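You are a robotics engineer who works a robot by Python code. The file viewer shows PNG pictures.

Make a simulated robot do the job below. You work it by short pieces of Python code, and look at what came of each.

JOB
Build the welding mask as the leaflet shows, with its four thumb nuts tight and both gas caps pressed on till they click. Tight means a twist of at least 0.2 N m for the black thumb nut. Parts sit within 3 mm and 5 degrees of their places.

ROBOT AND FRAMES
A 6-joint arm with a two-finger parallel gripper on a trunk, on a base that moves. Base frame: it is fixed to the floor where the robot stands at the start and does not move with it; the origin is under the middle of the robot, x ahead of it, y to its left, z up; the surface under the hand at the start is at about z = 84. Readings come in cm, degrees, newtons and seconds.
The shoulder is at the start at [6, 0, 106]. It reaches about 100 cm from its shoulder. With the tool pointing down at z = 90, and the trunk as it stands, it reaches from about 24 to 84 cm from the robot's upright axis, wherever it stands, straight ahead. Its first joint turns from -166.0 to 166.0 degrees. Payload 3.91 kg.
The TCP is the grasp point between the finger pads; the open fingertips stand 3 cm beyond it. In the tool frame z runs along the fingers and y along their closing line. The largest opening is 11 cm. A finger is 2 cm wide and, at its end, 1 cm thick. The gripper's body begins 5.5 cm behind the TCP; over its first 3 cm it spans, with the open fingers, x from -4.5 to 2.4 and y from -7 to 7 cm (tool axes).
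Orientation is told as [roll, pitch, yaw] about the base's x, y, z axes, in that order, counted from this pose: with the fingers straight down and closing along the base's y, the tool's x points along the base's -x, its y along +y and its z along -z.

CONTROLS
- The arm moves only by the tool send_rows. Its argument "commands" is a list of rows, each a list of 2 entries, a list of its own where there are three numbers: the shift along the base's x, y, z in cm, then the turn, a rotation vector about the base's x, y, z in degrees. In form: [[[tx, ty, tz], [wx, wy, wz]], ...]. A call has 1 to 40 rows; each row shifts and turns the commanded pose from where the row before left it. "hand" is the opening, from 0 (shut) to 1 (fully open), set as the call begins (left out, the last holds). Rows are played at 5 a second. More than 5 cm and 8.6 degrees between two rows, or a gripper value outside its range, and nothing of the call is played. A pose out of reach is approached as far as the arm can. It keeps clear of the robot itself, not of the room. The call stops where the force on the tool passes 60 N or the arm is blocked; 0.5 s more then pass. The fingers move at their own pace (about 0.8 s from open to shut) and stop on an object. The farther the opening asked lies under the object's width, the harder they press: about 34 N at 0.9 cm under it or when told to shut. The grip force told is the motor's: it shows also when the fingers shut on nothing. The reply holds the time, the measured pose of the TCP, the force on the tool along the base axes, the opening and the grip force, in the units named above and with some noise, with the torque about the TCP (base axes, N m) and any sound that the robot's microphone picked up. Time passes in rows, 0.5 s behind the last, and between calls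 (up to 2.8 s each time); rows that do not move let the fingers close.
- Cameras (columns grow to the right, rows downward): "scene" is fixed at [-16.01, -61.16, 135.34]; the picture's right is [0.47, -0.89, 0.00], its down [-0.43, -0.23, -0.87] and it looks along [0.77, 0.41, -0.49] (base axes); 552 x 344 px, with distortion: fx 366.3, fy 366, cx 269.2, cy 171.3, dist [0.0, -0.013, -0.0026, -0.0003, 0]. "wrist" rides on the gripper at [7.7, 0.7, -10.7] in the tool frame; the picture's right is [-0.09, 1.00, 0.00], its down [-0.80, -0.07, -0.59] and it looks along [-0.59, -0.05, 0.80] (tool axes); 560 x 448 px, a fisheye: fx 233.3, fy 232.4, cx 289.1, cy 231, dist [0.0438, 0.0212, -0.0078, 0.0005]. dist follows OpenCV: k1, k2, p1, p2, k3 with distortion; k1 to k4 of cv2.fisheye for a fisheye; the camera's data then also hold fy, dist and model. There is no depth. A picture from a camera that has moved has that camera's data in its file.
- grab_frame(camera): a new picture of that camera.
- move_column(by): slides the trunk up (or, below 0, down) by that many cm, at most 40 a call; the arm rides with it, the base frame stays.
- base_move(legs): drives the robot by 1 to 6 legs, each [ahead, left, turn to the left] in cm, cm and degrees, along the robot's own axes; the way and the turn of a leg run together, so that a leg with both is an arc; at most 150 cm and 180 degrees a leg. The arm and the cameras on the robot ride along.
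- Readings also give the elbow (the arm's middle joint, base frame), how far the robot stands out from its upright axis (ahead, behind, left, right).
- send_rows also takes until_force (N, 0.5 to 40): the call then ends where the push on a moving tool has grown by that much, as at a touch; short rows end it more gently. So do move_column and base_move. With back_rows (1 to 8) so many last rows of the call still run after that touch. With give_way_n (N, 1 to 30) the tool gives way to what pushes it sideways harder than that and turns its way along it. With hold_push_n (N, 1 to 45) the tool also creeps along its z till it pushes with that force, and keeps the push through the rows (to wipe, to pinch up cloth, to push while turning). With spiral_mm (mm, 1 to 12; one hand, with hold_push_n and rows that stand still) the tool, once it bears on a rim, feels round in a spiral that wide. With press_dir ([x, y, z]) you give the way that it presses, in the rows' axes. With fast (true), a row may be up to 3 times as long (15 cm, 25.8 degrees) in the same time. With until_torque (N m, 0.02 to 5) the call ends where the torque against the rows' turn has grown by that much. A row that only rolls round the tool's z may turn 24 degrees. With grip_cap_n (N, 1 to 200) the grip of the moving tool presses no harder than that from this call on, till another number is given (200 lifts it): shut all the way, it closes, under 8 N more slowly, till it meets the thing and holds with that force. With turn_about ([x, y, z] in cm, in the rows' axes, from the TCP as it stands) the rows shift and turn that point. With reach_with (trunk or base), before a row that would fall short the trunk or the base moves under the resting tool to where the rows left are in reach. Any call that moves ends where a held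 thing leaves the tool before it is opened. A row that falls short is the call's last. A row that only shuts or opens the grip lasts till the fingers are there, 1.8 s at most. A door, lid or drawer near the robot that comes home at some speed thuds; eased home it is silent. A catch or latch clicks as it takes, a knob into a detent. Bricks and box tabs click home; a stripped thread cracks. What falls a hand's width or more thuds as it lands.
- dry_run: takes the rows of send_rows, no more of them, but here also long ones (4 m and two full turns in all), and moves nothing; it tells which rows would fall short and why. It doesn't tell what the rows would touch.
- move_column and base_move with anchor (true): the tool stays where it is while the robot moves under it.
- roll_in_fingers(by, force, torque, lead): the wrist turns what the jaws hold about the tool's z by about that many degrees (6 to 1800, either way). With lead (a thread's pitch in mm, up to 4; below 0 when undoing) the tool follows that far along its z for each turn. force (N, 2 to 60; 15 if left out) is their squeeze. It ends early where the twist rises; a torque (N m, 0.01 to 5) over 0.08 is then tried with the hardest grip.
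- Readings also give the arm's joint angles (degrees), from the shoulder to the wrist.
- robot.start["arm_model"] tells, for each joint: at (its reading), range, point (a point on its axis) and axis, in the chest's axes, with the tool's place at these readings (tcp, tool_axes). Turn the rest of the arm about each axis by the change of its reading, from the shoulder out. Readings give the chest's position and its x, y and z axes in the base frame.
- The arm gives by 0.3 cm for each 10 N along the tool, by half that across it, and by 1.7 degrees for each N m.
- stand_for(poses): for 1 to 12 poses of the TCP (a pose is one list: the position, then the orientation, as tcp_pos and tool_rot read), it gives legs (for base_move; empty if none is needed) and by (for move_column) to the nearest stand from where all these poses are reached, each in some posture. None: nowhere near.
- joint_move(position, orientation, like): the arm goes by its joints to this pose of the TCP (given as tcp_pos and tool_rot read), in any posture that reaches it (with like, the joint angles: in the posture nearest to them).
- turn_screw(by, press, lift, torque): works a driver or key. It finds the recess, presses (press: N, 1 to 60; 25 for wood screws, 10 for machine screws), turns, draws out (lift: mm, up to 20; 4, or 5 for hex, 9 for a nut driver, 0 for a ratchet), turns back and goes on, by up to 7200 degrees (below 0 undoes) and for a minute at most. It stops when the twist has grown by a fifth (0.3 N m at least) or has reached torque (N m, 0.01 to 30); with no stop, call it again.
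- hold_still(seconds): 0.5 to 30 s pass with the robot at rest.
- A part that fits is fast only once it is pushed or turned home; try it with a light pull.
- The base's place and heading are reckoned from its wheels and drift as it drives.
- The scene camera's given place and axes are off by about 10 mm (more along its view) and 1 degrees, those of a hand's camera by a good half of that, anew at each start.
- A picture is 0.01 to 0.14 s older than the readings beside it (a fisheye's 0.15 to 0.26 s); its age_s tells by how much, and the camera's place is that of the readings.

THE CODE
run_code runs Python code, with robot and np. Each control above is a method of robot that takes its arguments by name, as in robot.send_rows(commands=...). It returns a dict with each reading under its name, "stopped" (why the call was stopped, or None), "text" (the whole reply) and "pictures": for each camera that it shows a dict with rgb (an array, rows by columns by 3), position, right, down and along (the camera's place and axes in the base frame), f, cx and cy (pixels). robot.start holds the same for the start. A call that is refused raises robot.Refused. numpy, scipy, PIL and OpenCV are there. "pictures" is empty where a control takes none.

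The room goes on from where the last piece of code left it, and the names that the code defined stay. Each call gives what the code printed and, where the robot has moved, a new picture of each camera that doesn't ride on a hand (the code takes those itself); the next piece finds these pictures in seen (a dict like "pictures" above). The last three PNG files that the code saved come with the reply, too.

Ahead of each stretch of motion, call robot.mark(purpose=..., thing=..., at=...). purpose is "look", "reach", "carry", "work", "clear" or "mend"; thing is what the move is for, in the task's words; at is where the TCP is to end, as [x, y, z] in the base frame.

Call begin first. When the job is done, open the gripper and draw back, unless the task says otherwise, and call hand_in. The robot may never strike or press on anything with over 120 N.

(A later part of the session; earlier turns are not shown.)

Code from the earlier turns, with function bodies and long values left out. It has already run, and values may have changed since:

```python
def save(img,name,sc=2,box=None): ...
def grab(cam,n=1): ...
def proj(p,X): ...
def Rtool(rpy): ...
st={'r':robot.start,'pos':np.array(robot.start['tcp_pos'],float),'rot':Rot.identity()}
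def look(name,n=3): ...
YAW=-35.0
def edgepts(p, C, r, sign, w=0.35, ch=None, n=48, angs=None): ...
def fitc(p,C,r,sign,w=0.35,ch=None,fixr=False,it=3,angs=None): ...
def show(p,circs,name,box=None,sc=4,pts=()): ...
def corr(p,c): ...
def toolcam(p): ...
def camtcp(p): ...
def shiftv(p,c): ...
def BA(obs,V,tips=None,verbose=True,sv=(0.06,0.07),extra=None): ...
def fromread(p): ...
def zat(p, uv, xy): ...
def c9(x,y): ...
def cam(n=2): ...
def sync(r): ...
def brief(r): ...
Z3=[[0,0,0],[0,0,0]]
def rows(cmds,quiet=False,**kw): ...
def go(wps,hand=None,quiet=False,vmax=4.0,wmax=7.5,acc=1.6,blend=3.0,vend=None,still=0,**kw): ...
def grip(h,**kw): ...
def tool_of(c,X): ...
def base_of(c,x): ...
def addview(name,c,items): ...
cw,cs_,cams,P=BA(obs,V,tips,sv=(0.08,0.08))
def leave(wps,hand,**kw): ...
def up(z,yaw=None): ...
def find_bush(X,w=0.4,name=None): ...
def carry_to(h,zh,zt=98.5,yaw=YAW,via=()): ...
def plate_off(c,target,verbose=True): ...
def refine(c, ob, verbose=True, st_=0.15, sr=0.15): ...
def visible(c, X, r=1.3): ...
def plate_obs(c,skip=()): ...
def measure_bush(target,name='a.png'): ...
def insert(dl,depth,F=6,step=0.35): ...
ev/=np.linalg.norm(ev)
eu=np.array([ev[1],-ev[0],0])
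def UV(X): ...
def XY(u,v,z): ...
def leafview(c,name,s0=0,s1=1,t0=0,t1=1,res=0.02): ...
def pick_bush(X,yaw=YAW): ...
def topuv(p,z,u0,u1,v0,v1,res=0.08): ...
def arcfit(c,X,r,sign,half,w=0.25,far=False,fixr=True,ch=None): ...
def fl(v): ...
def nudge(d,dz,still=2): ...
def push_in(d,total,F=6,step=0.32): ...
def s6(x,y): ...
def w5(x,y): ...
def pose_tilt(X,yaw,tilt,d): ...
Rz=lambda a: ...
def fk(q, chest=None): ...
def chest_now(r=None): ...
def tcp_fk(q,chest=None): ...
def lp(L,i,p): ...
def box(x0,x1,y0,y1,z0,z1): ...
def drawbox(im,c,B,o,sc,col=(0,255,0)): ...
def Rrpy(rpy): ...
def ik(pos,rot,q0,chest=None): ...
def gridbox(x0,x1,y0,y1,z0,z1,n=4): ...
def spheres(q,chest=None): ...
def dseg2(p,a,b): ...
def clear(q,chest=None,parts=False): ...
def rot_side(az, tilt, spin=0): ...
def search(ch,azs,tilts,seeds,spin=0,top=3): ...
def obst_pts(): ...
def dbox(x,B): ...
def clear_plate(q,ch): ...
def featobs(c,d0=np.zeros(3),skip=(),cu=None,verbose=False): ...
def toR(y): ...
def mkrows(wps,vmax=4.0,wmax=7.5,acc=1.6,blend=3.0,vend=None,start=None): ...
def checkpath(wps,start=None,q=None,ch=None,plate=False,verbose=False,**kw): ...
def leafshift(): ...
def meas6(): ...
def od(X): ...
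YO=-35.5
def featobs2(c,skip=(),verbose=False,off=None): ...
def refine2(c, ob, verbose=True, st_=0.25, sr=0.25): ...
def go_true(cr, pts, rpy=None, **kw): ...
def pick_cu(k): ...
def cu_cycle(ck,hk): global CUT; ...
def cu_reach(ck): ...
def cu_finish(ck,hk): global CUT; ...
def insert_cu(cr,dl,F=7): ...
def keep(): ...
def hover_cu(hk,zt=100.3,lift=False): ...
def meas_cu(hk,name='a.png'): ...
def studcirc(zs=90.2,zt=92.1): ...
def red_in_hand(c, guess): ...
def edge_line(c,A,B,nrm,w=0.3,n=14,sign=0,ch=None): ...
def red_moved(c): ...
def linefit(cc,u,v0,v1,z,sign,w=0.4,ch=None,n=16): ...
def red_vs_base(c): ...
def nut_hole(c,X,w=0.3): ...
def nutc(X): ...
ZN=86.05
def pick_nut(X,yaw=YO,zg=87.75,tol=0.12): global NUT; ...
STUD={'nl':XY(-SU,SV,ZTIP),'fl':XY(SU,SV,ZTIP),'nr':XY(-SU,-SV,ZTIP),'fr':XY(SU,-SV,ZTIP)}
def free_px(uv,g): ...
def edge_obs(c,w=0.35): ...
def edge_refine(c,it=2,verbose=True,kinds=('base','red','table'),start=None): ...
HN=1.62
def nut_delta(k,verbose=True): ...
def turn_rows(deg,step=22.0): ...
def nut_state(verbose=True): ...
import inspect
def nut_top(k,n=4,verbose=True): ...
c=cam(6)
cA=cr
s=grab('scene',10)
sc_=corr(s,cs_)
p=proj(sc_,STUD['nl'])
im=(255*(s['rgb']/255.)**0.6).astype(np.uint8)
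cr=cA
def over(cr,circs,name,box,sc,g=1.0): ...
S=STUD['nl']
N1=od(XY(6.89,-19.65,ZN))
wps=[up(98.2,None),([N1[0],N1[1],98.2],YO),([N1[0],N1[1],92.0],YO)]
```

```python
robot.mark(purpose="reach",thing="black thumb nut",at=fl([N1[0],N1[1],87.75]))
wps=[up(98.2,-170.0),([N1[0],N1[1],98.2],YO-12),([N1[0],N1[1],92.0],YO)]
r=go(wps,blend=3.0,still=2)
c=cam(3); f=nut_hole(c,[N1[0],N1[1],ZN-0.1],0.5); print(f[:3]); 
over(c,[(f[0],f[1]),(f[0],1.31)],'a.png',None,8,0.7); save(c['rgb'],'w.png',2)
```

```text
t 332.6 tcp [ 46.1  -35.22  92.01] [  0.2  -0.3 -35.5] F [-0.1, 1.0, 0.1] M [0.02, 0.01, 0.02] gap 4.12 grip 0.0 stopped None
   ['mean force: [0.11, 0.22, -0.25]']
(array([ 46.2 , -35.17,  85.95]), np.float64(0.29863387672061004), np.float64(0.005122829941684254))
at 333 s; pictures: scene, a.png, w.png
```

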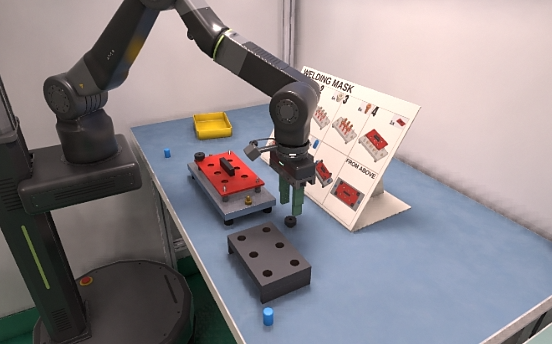

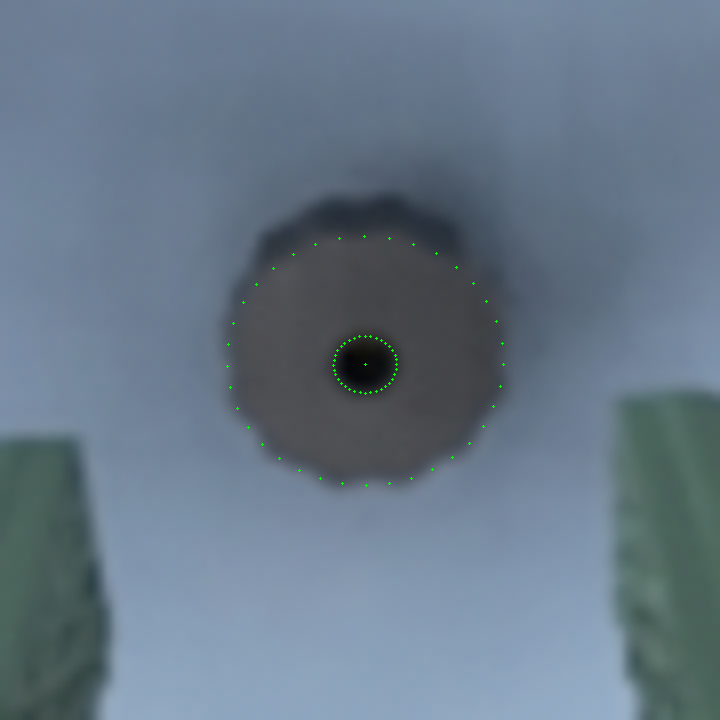

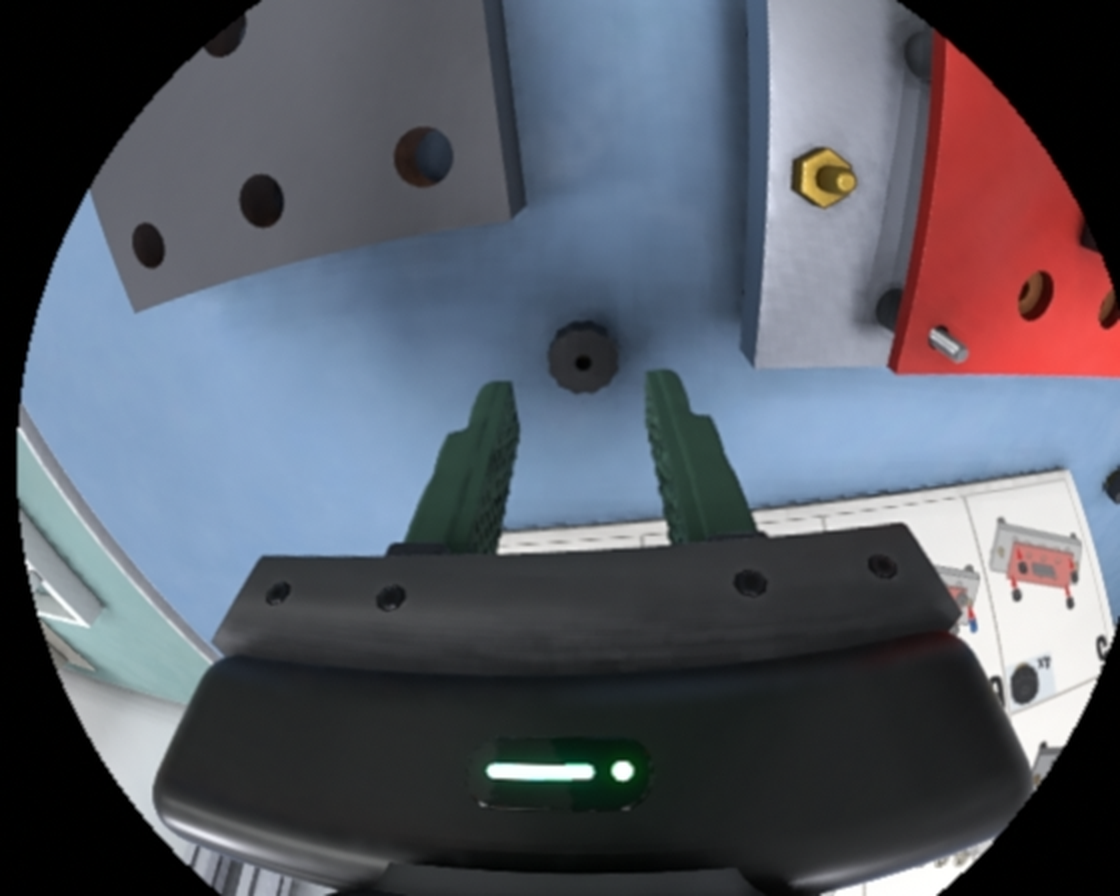

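```python
s=grab('scene',16); sc_=corr(s,cs_)
S=STUD['nl']
over(sc_,[([S[0],S[1],92.8],1.31),([S[0],S[1],90.9],0.65)],'s.png',(185,145,215,170),30,0.55)
save((255*(s['rgb']/255.)**0.55).astype(np.uint8),'s2.png',30,box=(185,145,215,170))
c=pick_nut(f[0])
over(c,[(base_of(c,NUT),0.3),(base_of(c,NUT),1.31)],'a.png',None,8,0.7)
```

```text
nut in tool [-0.02 -0.16  1.8 ] (np.float64(0.30502876991042155), np.float64(0.004294107858669127))
t 334.9 tcp [ 46.46 -34.93  87.73] [ -0.1   0.2 -35.5] F [1.0, 0.4, -0.7] M [0.0, 0.0, 0.01] gap 2.58 grip 30.4 stopped None
   ['mean force: [-0.09, -0.08, -0.17]']
  held [-0.04  0.01  1.78] (np.float64(0.3090230604928535), np.float64(0.0067015619964955475)) (np.float64(1.301568564307489), np.float64(0.020926121140406595)) [ -0.1    0.17 -35.46]
at 335 s; pictures: scene, s.png, s2.png, a.png
```

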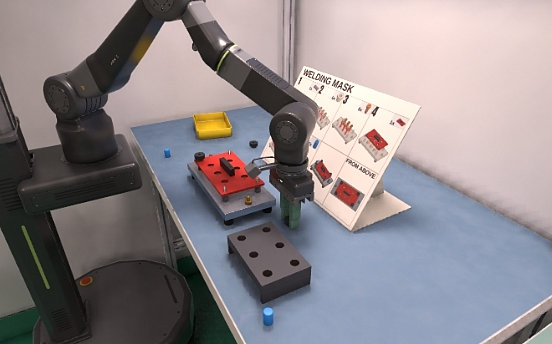

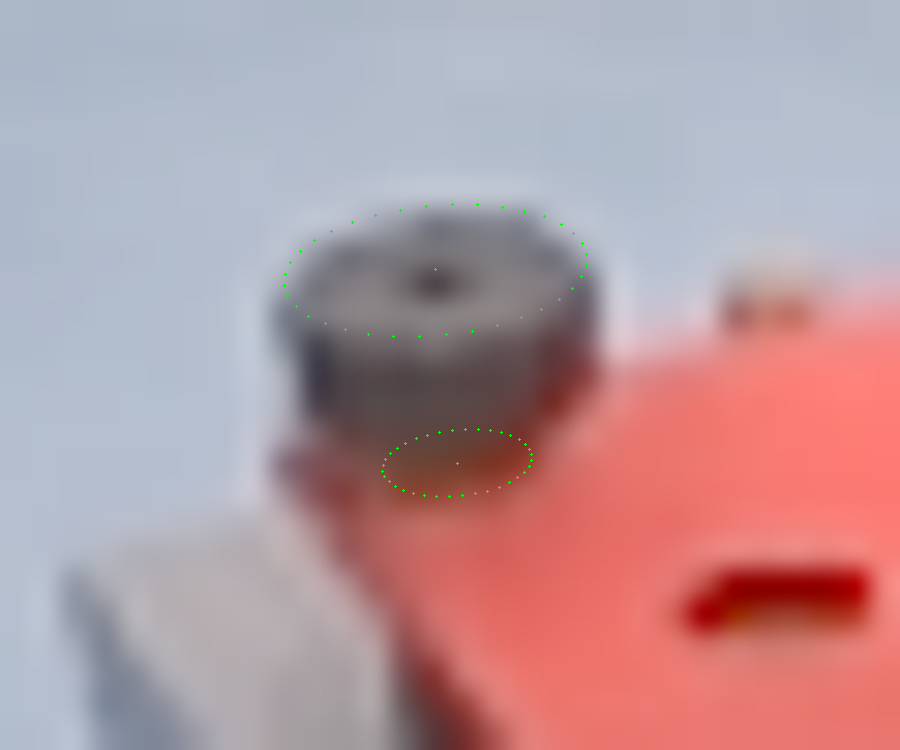

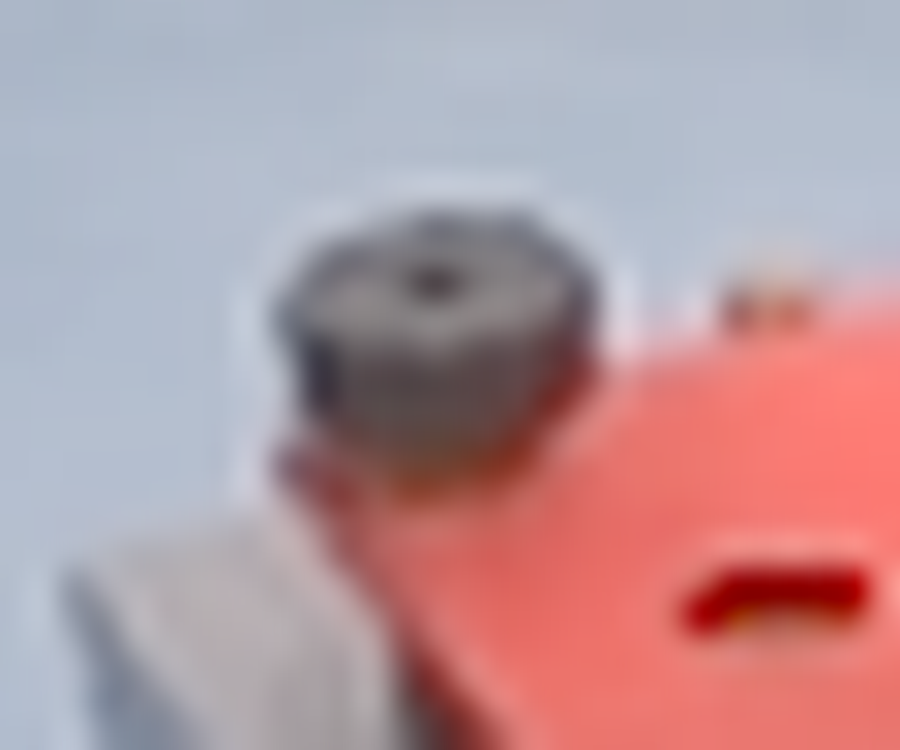

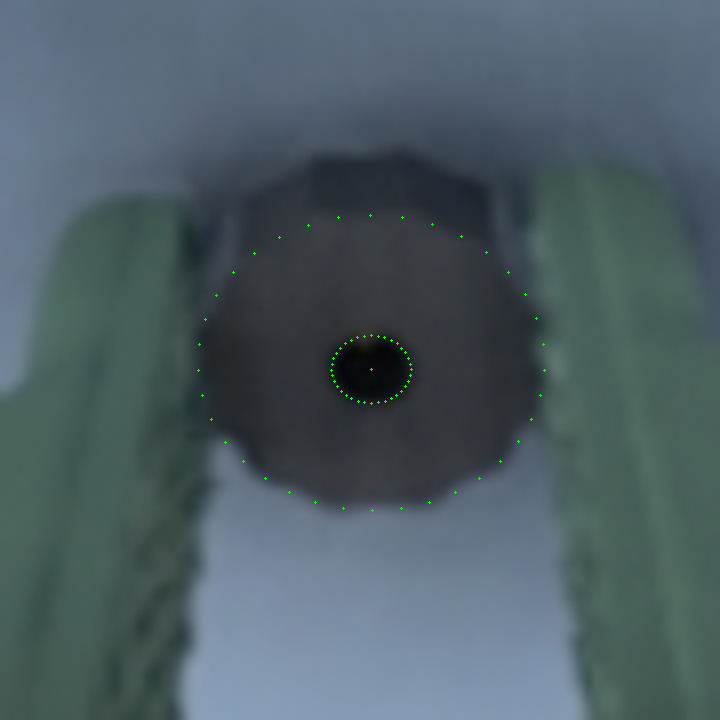

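```python
k='fr'; So=od(STUD[k])
robot.mark(purpose="carry",thing="black thumb nut",at=fl([So[0],So[1],94.8]))
r=go([up(97.8),([So[0],So[1],97.5],YO)],blend=3.0,still=2)
cr,dl=nut_delta(k)
S=STUD[k]
over(cr,[(STUD[k],0.25),(STUD['nr'],0.25),(base_of(cr,NUT),0.3)],'a.png',(220,40,400,230),5,0.8); save(cr['rgb'],'w.png',2)
```

```text
t 337.0 tcp [ 50.34 -24.72  97.42] [ -0.    0.1 -35.5] F [-0.2, 0.1, 0.1] M [-0.03, 0.0, -0.04] gap 2.58 grip 30.3 stopped None
   ['mean force: [0.17, 0.57, -0.61]']
  fix [-0.01  0.01  0.42  0.03  0.01 -0.  ] {('base', -1, 0): (24, -0.0), ('base', 0, -1): (12, -0.0), ('base', 0, 1): (9, -0.02)}
  nut [-0.04  0.01  1.78] dl [ 0.1   0.11 -2.49] rpy [  0.02   0.12 -35.02]
at 337 s; pictures: scene, a.png, w.png
```

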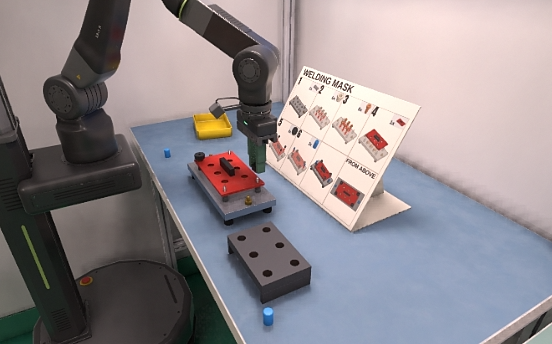

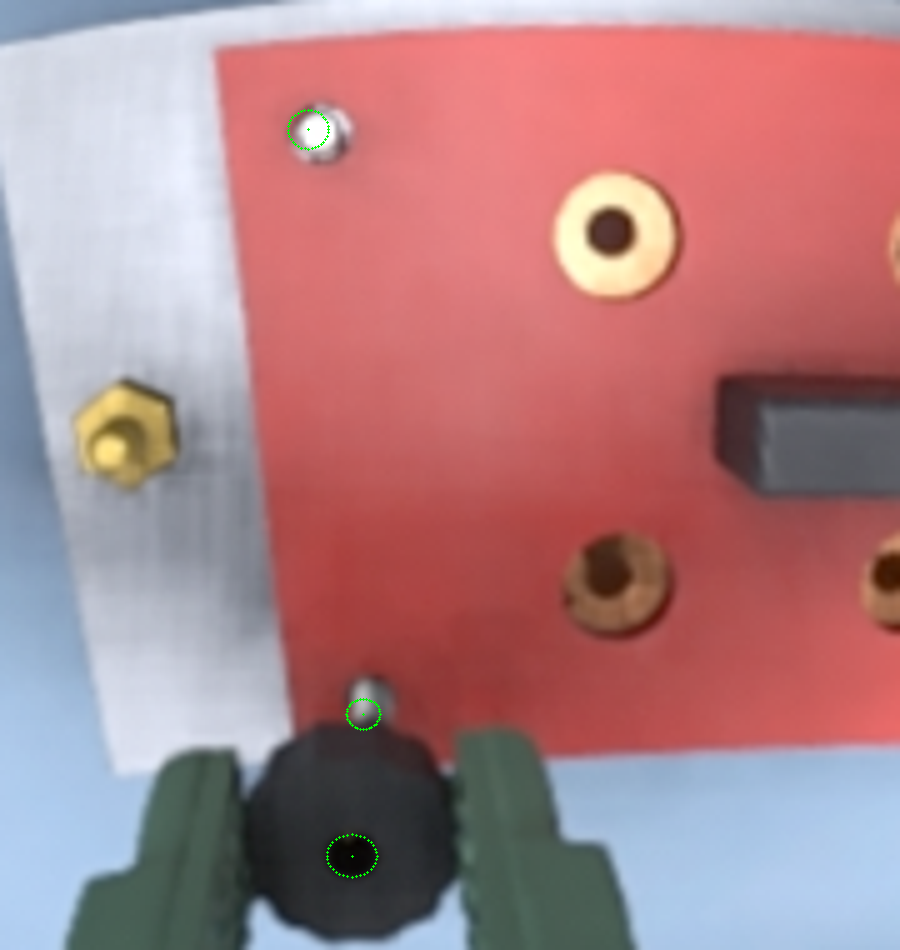

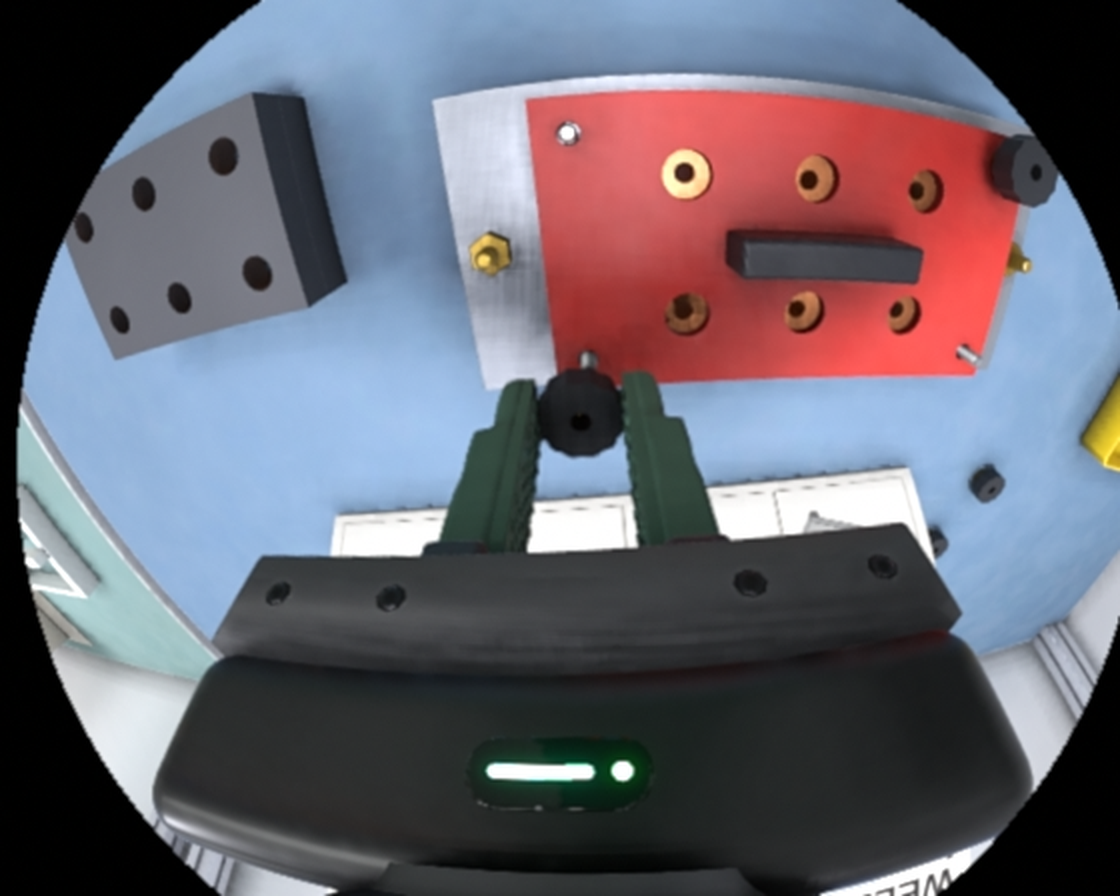

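```python
src=inspect.getsource(edge_refine).replace("def edge_refine(c,it=2,verbose=True,kinds=('base','red','table'),start=None):","def edge_refine(c,it=2,verbose=True,kinds=('base','red','table'),start=None,maxang=48):").replace("if o[0] in kinds]","if o[0] in kinds and np.degrees(np.arccos(np.dot(o[1]-q['position'],q['along'])/np.linalg.norm(o[1]-q['position'])))<maxang]")
src_edge_refine=src; exec(src)
c=cam(4); cr=edge_refine(c,kinds=('base','table'))
t=tool_of(cr,nut_hole(cr,base_of(cr,NUT),0.15)[0]); dl=STUD[k]-base_of(cr,t+[0,0,HN]); print(UV(cr['tcp']),dl, dl@eu, dl@ev)
f=fitc(cr,STUD['nr'],0.22,-1,0.2); print('nr tip',UV(f[0]),f[1:3])
over(cr,[(STUD['nr'],0.25),(STUD['nr']-[0,0,1.15],0.38)],'a.png',(268,50,300,82),24,1.0)
over(cr,[(STUD['fr'],0.25),(STUD['fr']-[0,0,1.15],0.38)],'b.png',(278,165,310,197),24,0.8)
S=STUD['nl']
over(cr,[([S[0],S[1],92.7],1.31),([S[0],S[1],90.9],0.65)],'c.png',(480,55,540,115),15,0.55)
```

```text
fix [-0.12 -0.04  0.04 -0.    0.01 -0.  ] {('base', -1, 0): (10, 0.0), ('base', 0, -1): (12, -0.0)}
[ 4.05 -8.86 97.56] [ 0.21  0.16 -2.11] 0.08152080141950432 0.2512279402382598
nr tip [-4.16 -8.58 92.05] (np.float64(0.20961921860709098), np.float64(0.007189824485171442))
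at 337 s; pictures: a.png, b.png, c.png
```

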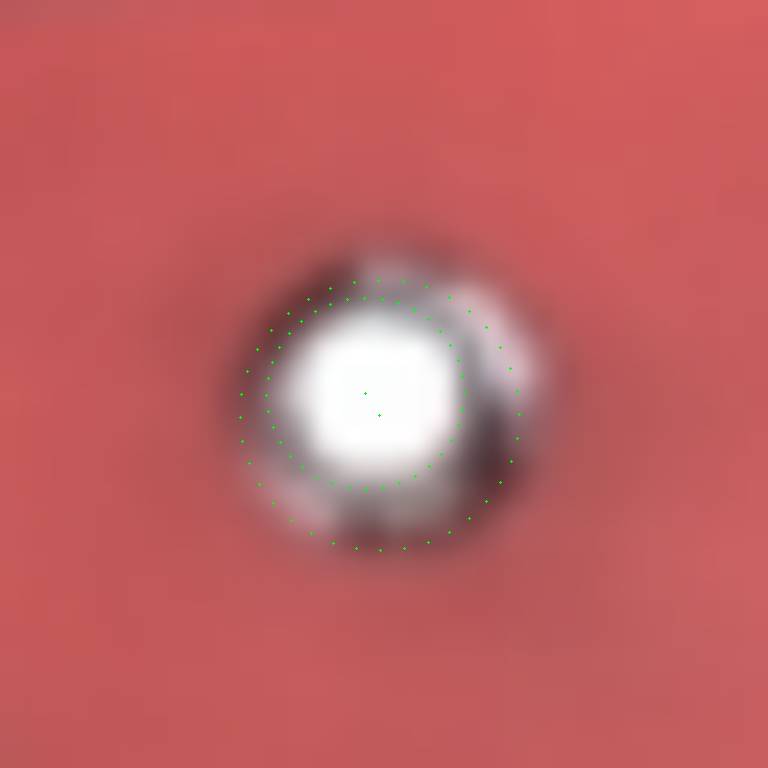

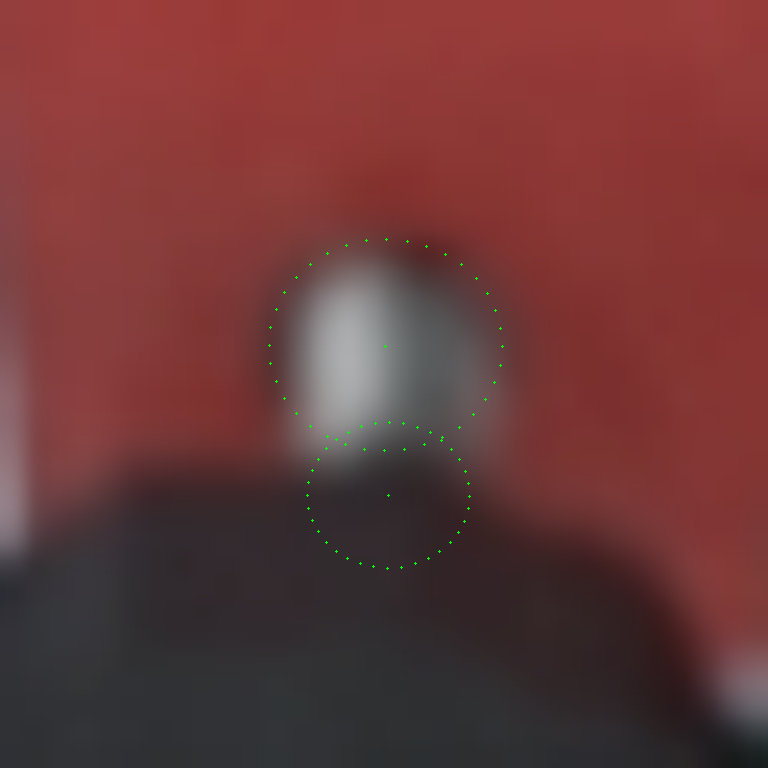

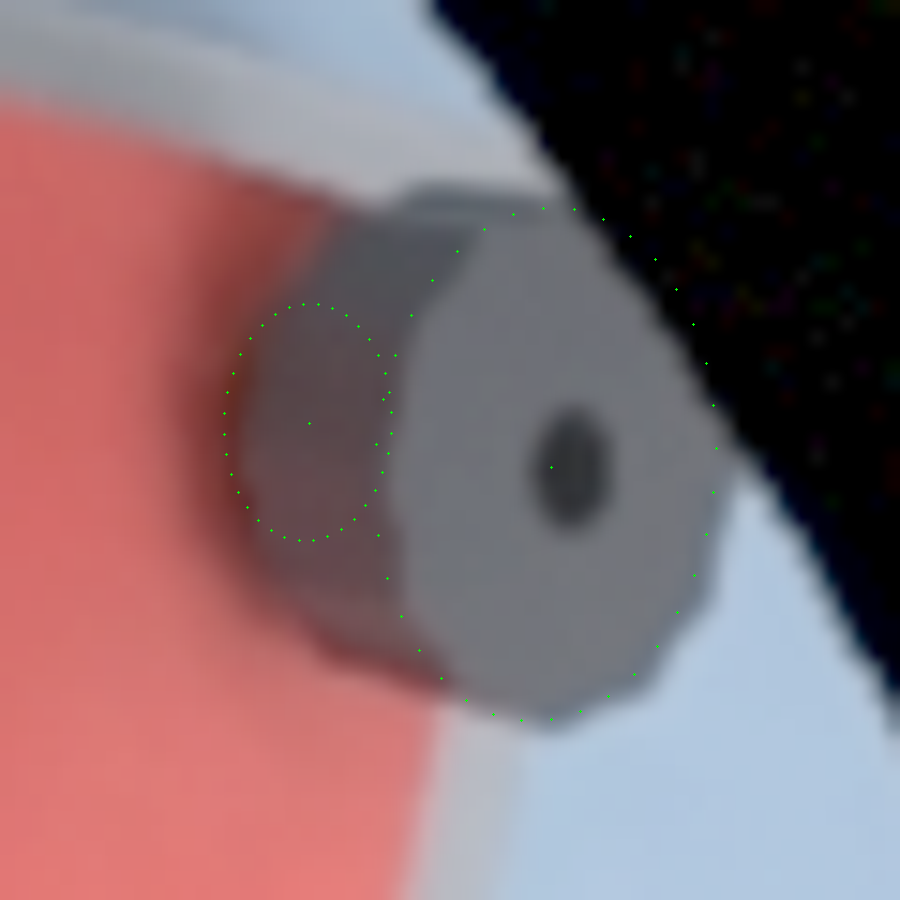

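```python
r=go_true(cr,[cr['tcp']+dl*[1,1,.5],cr['tcp']+dl+[0,0,.5]],[0,0,YAW],still=2)
cr,dl=nut_delta(k)
f=fitc(cr,STUD['nr'],0.22,-1,0.2); print('nr tip',UV(f[0]),f[1:3], dl@eu, dl@ev)
```

```text
t 337.9 tcp [ 50.44 -24.6   95.96] [  0.4  -0.  -35.5] F [-0.8, -0.2, -0.2] M [0.02, 0.0, 0.0] gap 2.58 grip 29.9 stopped None
   ['mean force: [0.38, 0.09, -0.77]']
  fix [-0.01  0.03 -0.    0.    0.    0.  ] {('base', -1, 0): (8, -0.0), ('base', 0, -1): (12, -0.0)}
  nut [-0.05  0.02  1.78] dl [-0.04 -0.05 -0.61] rpy [  0.39  -0.03 -34.97]
nr tip [-4.18 -8.58 92.05] (np.float64(0.21736802933603047), np.float64(0.003198422095779113)) -0.004494842974491996 -0.06712788675667804
at 338 s; pictures: scene
```

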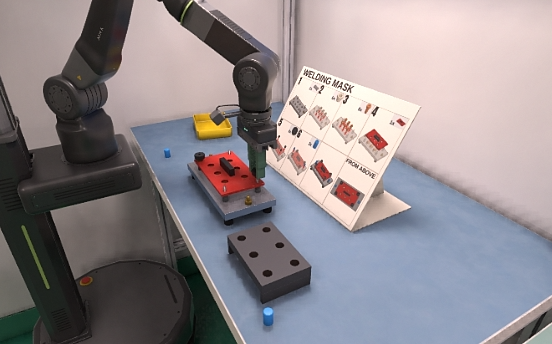

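```python
r=push_in(dl,-dl[2]+1.2,F=3.5,step=0.2)
cr=nut_state()
```

```text
t 339.3 tcp [ 50.45 -24.62  95.55] [  0.4  -0.1 -35.4] F [-0.5, 0.5, 0.6] M [-0.01, 0.0, -0.02] gap 2.58 grip 30.4 stopped stopped in row 4: the force on the tool changed by as much as was asked; the commanded pose now lies on the row's line, as far along as the tool got
   ["stopped in row 4: the force on the tool changed by as much as was asked; the commanded pose now lies on the row's line, as far along as the tool got"]
down by 0.41
  fix [-0.03 -0.02  0.01 -0.   -0.   -0.01] {('base', -1, 0): (8, 0.0), ('base', 0, -1): (12, -0.0)}
  tcp [ 4.14 -8.64 95.67] nut in tool [-0.05  0.03  1.78] rpy [  0.4   -0.07 -34.9 ]
at 339 s; pictures: scene
```

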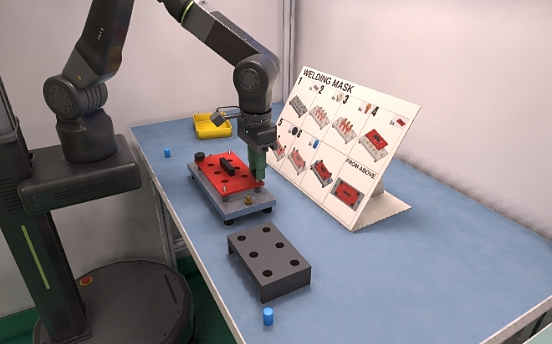

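```python
r=robot.hold_still(seconds=0.6); sync(r); brief(r)
c=cam(6); cr=edge_refine(c,kinds=('base','table'))
f=fitc(cr,STUD['nr'],0.22,-1,0.2); print('nr tip',UV(f[0]),f[1:3])
t=tool_of(cr,nut_hole(cr,base_of(cr,NUT),0.15)[0]); print(t,UV(base_of(cr,t+[0,0,HN])))
over(cr,[(base_of(cr,t),0.3),(base_of(cr,t),1.31),(STUD['fr']-[0,0,1.15],0.38)],'a.png',(255,160,330,235),12,0.55)
s=grab('scene',16); sc_=corr(s,cs_); print(proj(sc_,STUD['fr']))
save((255*(s['rgb']/255.)**0.55).astype(np.uint8),'s2.png',24,box=(240,160,276,192))
```

```text
t 339.9 tcp [ 50.46 -24.62  95.56] [  0.4  -0.1 -35.4] F [0.1, 0.0, -0.4] M [-0.01, 0.0, -0.01] gap 2.58 grip 29.8 stopped None
   ['mean force: [-0.25, -0.01, 0.17]']
  fix [-0.01 -0.01  0.   -0.01 -0.01 -0.03] {('base', -1, 0): (7, 0.0), ('base', 0, -1): (12, 0.0)}
nr tip [-4.17 -8.6  92.05] (np.float64(0.2118369738910659), np.float64(0.004373019180124824))
[-0.06  0.03  1.78] [ 4.23 -8.56 92.27]
[256.81 177.06]
at 340 s; pictures: scene, a.png, s2.png
```

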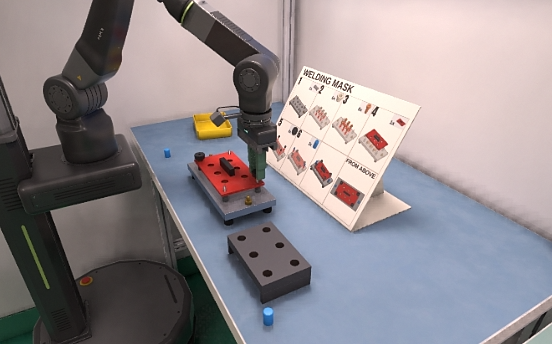

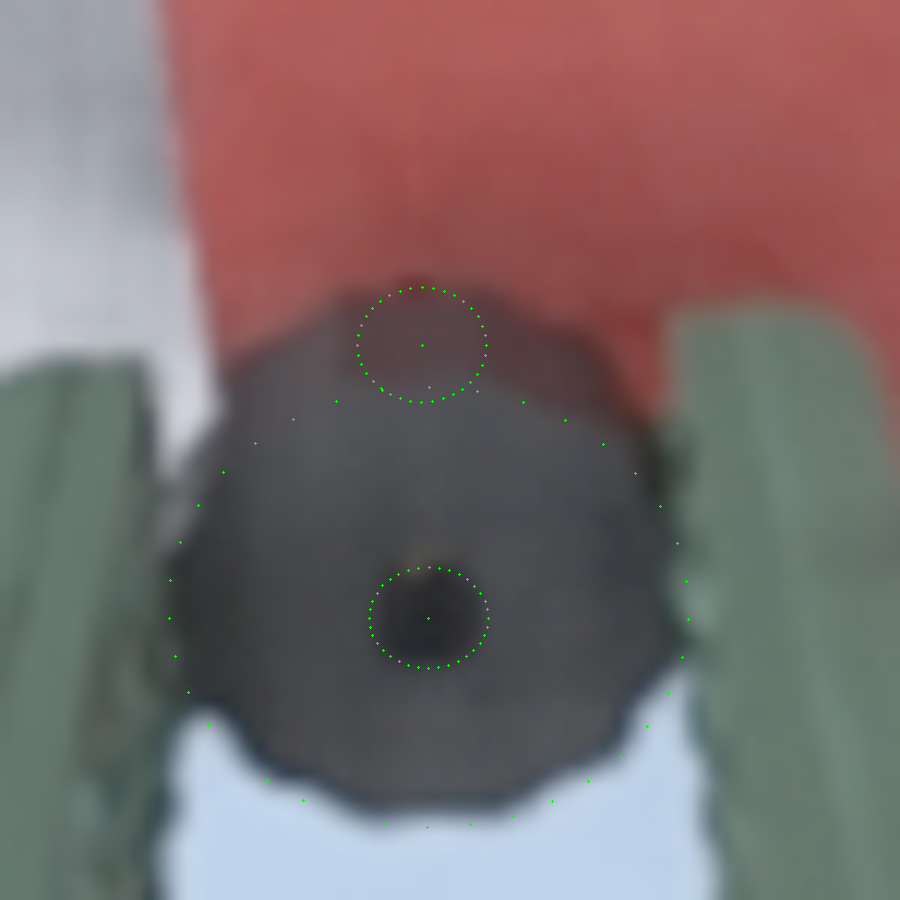

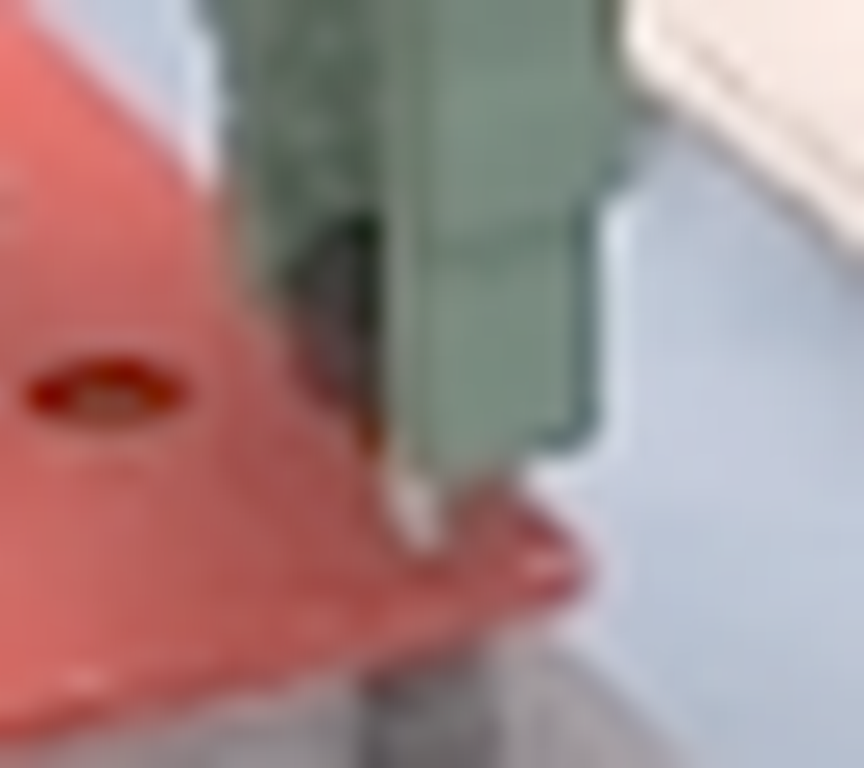

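```python
d=STUD[k]-base_of(cr,t+[0,0,HN]); print(d)
z0=st['pos'][2]
r=rows([[fl([d[0],d[1],0.0]),[0,0,0]],Z3]+[[[0,0,-0.2],[0,0,0]]]*6,until_force=3.5); print(z0-st['pos'][2])
cr=nut_state(); t=tool_of(cr,nut_hole(cr,base_of(cr,NUT),0.15)[0]); print(t,UV(base_of(cr,t+[0,0,HN])))
```

```text
[-0.07  0.01 -0.22]
t 341.8 tcp [ 50.44 -24.51  94.93] [  0.5  -0.1 -35.5] F [-2.2, 0.5, 0.7] M [0.01, 0.04, 0.01] gap 2.58 grip 30.0 stopped stopped in row 7: the force on the tool changed by as much as was asked; the commanded pose now lies on the row's line, as far along as the tool got
   ["stopped in row 7: the force on the tool changed by as much as was asked; the commanded pose now lies on the row's line, as far along as the tool got"]
0.6326309682535225
  fix [-0.04 -0.06  0.02 -0.    0.   -0.  ] {('base', -1, 0): (6, 0.0), ('base', 0, -1): (12, 0.0)}
  tcp [ 4.09 -8.6  95.05] nut in tool [-0.04  0.01  1.78] rpy [  0.47  -0.06 -34.96]
[-0.04  0.01  1.78] [ 4.13 -8.56 91.66]
at 342 s; pictures: scene
```

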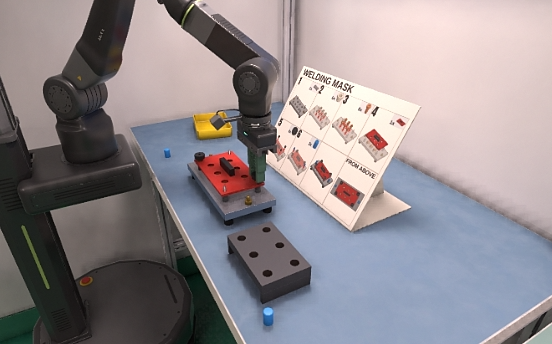

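```python
print(st['r']["joints allow a turn about the tool's z of"], st['r']['joint angles'])
robot.mark(purpose="work",thing="black thumb nut",at=fl([st['pos'][0],st['pos'][1],94.5]))
r=rows(turn_rows(205),hold_push_n=4,until_torque=0.2)
cr=nut_state(); print(r['joint angles'])
```

```text
[210.0, -120.0] [45.4, 44.9, 0.0, 79.8, 0.3, 55.5, -45.0]
t 344.3 tcp [ 50.54 -24.7   94.87] [ -0.6  -0.1 119.7] F [1.9, 0.3, 4.9] M [-0.13, -0.03, 0.01] gap 2.58 grip 30.4 stopped None
  fix [-0.09  0.   -0.1   0.01  0.03  2.31] {('base', -1, 0): (1, -0.01), ('base', 0, -1): (13, 0.0), ('base', 1, 0): (27, 0.01), ('base', 0, 1): (1, 0.03), ('table', 1, 0): (1, 0.12)}
  tcp [ 4.22 -8.67 94.87] nut in tool [-0.03  0.01  1.78] rpy [ -0.58  -0.14 122.54]
[45.4, 45.2, 0.0, 79.4, 0.6, 55.7, 159.7]
at 344 s; pictures: scene
```

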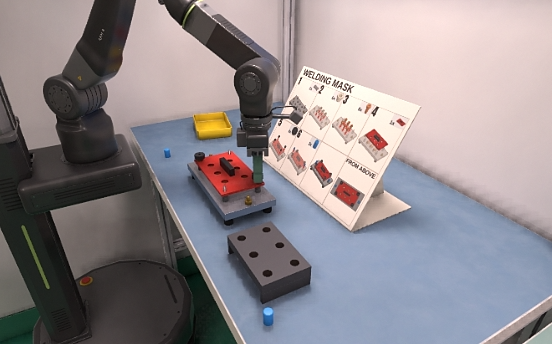

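```python
r=robot.roll_in_fingers(by=1800,force=15,torque=0.28,lead=0.8); sync(r); brief(r)
cr=nut_state(); cr,X=nut_top(k); save(cr['rgb'],'w.png',2)
```

```text
t 412.4 tcp [ 50.62 -24.76  94.6 ] [ -0.6   0.3 129. ] F [-1.1, -0.3, -0.2] M [-0.04, -0.01, 0.0] gap 4.03 grip 0.0 stopped None
   ['mean force: [-0.11, 0.35, -0.17]', 'fingers rolled: 1070.0', 'strokes: 7']
  fix [-0.18  0.16 -0.02 -0.01  0.02 -0.04] {('base', 0, -1): (6, 0.0), ('base', 1, 0): (27, -0.0), ('base', 0, 1): (2, 0.0)}
  tcp [ 4.15 -8.59 94.67] nut in tool [0.1  0.07 1.78] rpy [ -0.58   0.3  129.48]
  tcp [ 4.15 -8.59 94.67] yaw [ -0.6   0.3 129.5] nut top [ 4.15 -8.64 92.73] r 0.305 in tool [0.01 0.06 1.94]
at 412 s; pictures: scene, w.png
```

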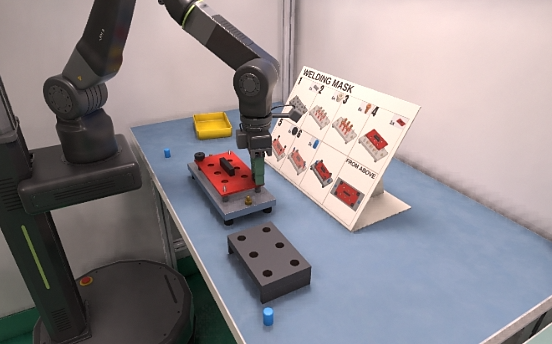

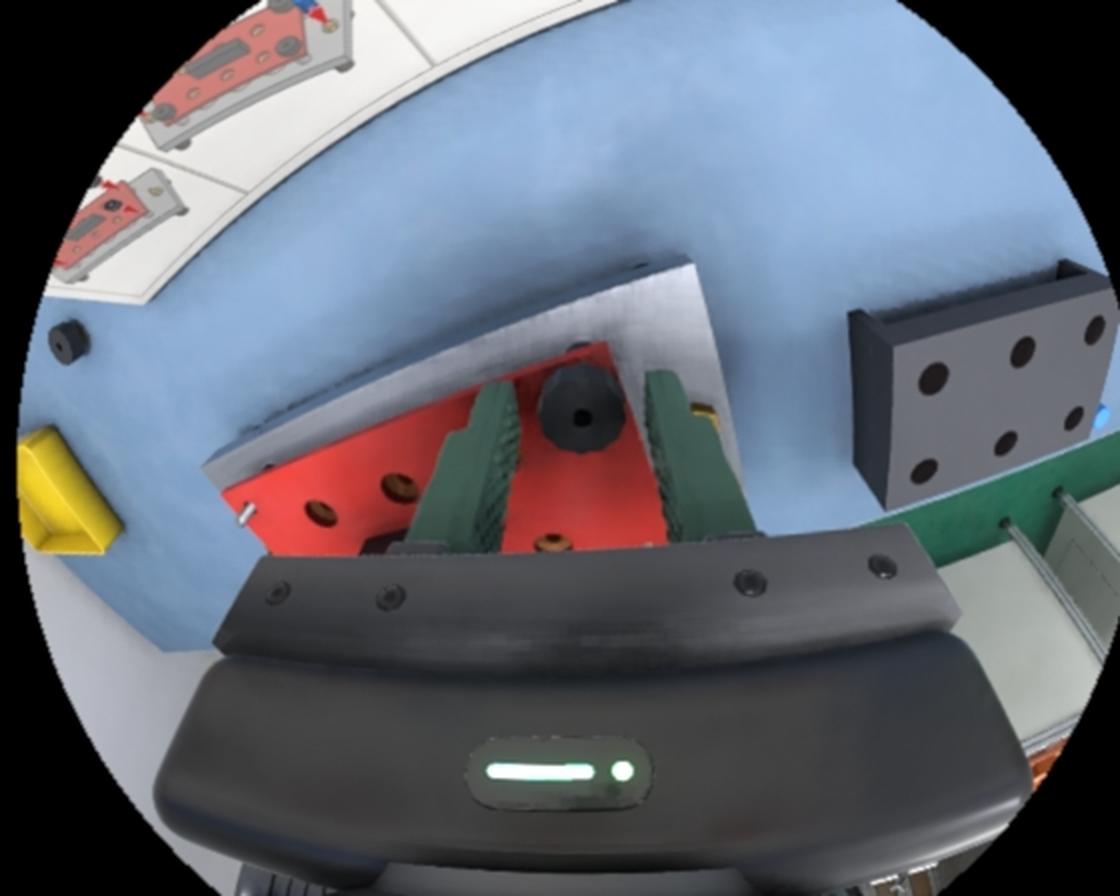

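```python
r=robot.roll_in_fingers(by=1080,force=15,torque=0.28,lead=0.8); sync(r); brief(r)
cr,X=nut_top(k); save(cr['rgb'],'w.png',6,box=(240,160,350,250))
```

```text
t 451.1 tcp [ 50.47 -24.55  94.68] [  0.5   0.4 -80.8] F [0.8, 1.0, -0.1] M [-0.02, 0.01, 0.0] gap 3.98 grip 0.0 stopped the twist at the wrist rose to the torque asked for
   ['mean force: [-0.55, -0.14, -0.29]', 'fingers rolled: 190.0', 'strokes: 5', 'stopped: the twist at the wrist rose to the torque asked for']
  tcp [ 4.21 -8.54 94.75] yaw [  0.5   0.4 -80.3] nut top [ 4.18 -8.59 92.7 ] r 0.307 in tool [-0.03 -0.07  2.05]
at 451 s; pictures: scene, w.png
```

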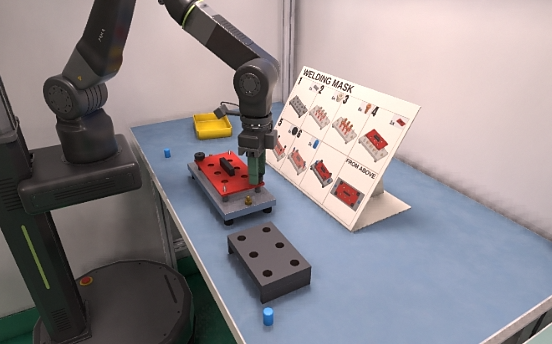

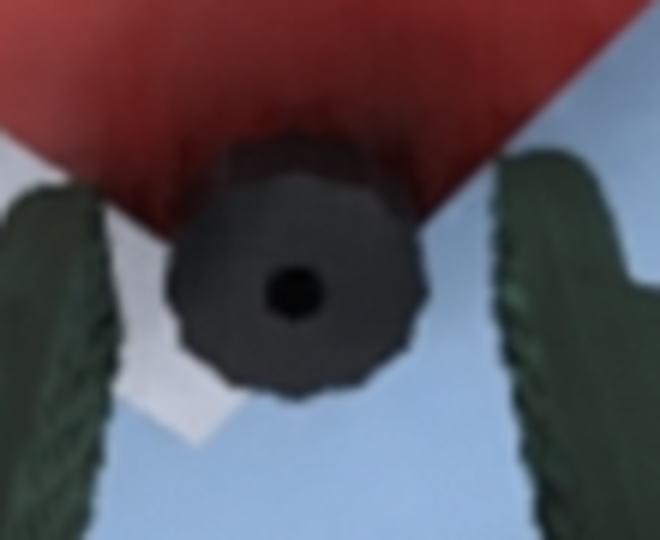

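```python
N3=XY(17.7,21.9,ZN-0.1); N4=XY(23.9,19.0,ZN-0.1)
s=grab('scene',8); sc_=corr(s,cs_)
print(leafshift())
for N,nm in((N3,'n3'),(N4,'n4')):
    for y in (-35.5,-80,-100,-125.5):
        print(nm,y,end=' ')
        checkpath([up(98.0,None),([N[0],N[1],98.5],y),([N[0],N[1],87.75],y)],blend=3.0,start=(st['pos'].copy(),st['rot']))
```

```text
[[-0.11, 0.83], [0.0, 0.0], [0.03, -0.02]]
n3 -35.5 14 rows; end q [ 6. 47.  0. 92. -0. 41. -5.] max dq 5.2 clearances: {'body-leaf': 2.1}
n3 -80 14 rows; end q [ 6. 47.  0. 92. -0. 41. 39.] max dq 5.2 clearances: {'body-leaf': 3.3}
n3 -100 14 rows; end q [ 6. 47.  0. 92. -0. 41. 59.] max dq 7.0 clearances: {}
n3 -125.5 14 rows; end q [ 6. 47.  0. 92. -0. 41. 85.] max dq 9.9 clearances: {'body-leaf': 3.6}
n4 -35.5 14 rows; end q [ 8. 53.  0. 79. -0. 48. -8.] max dq 4.7 clearances: {'body-leaf': 0.0, 'wrist-leaf': 1.6}
n4 -80 14 rows; end q [ 8. 53.  0. 79. -0. 48. 37.] max dq 4.7 clearances: {'body-leaf': 0.0, 'wrist-leaf': 1.6}
n4 -100 14 rows; end q [ 8. 53.  0. 79. -0. 48. 57.] max dq 6.6 clearances: {'body-leaf': 0.0, 'wrist-leaf': 1.6}
n4 -125.5 14 rows; end q [ 8. 53.  0. 79. -0. 48. 82.] max dq 9.5 clearances: {'body-leaf': 0.2, 'wrist-leaf': 1.6}
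at 451 s; pictures: none, as the robot has not moved
```

```python
Y3=-80.0
robot.mark(purpose="reach",thing="black thumb nut",at=fl([N3[0],N3[1],87.75]))
wps=[up(98.2,None),([N3[0],N3[1],98.2],Y3),([N3[0],N3[1],92.0],Y3)]
r=go(wps,blend=3.0,still=2)
c=cam(3); c3h=c; f=nut_hole(c,[N3[0],N3[1],ZN-0.1],0.5); print(f[:3],UV(f[0])); 
f4=nut_hole(c,[N4[0],N4[1],ZN-0.1],0.5); print(None if f4 is None else (UV(f4[0]),f4[1:3]))
over(c,[(f[0],f[1]),(f[0],1.31)],'a.png',None,8,0.7); save(c['rgb'],'w.png',2)
```

```text
t 454.7 tcp [79.71 -7.22 92.11] [  0.1  -0.1 -80.2] F [0.4, 0.4, 0.2] M [0.0, 0.01, 0.03] gap 3.98 grip 0.0 stopped None
   ['mean force: [0.05, -0.12, -0.05]']
(array([79.75, -7.62, 85.95]), np.float64(0.29508162855372627), np.float64(0.010497196648299317)) [17.98 21.56 85.95]
(array([24.23, 18.53, 85.95]), (np.float64(0.2724711352690345), np.float64(0.004997503573442946)))
at 455 s; pictures: scene, a.png, w.png
```

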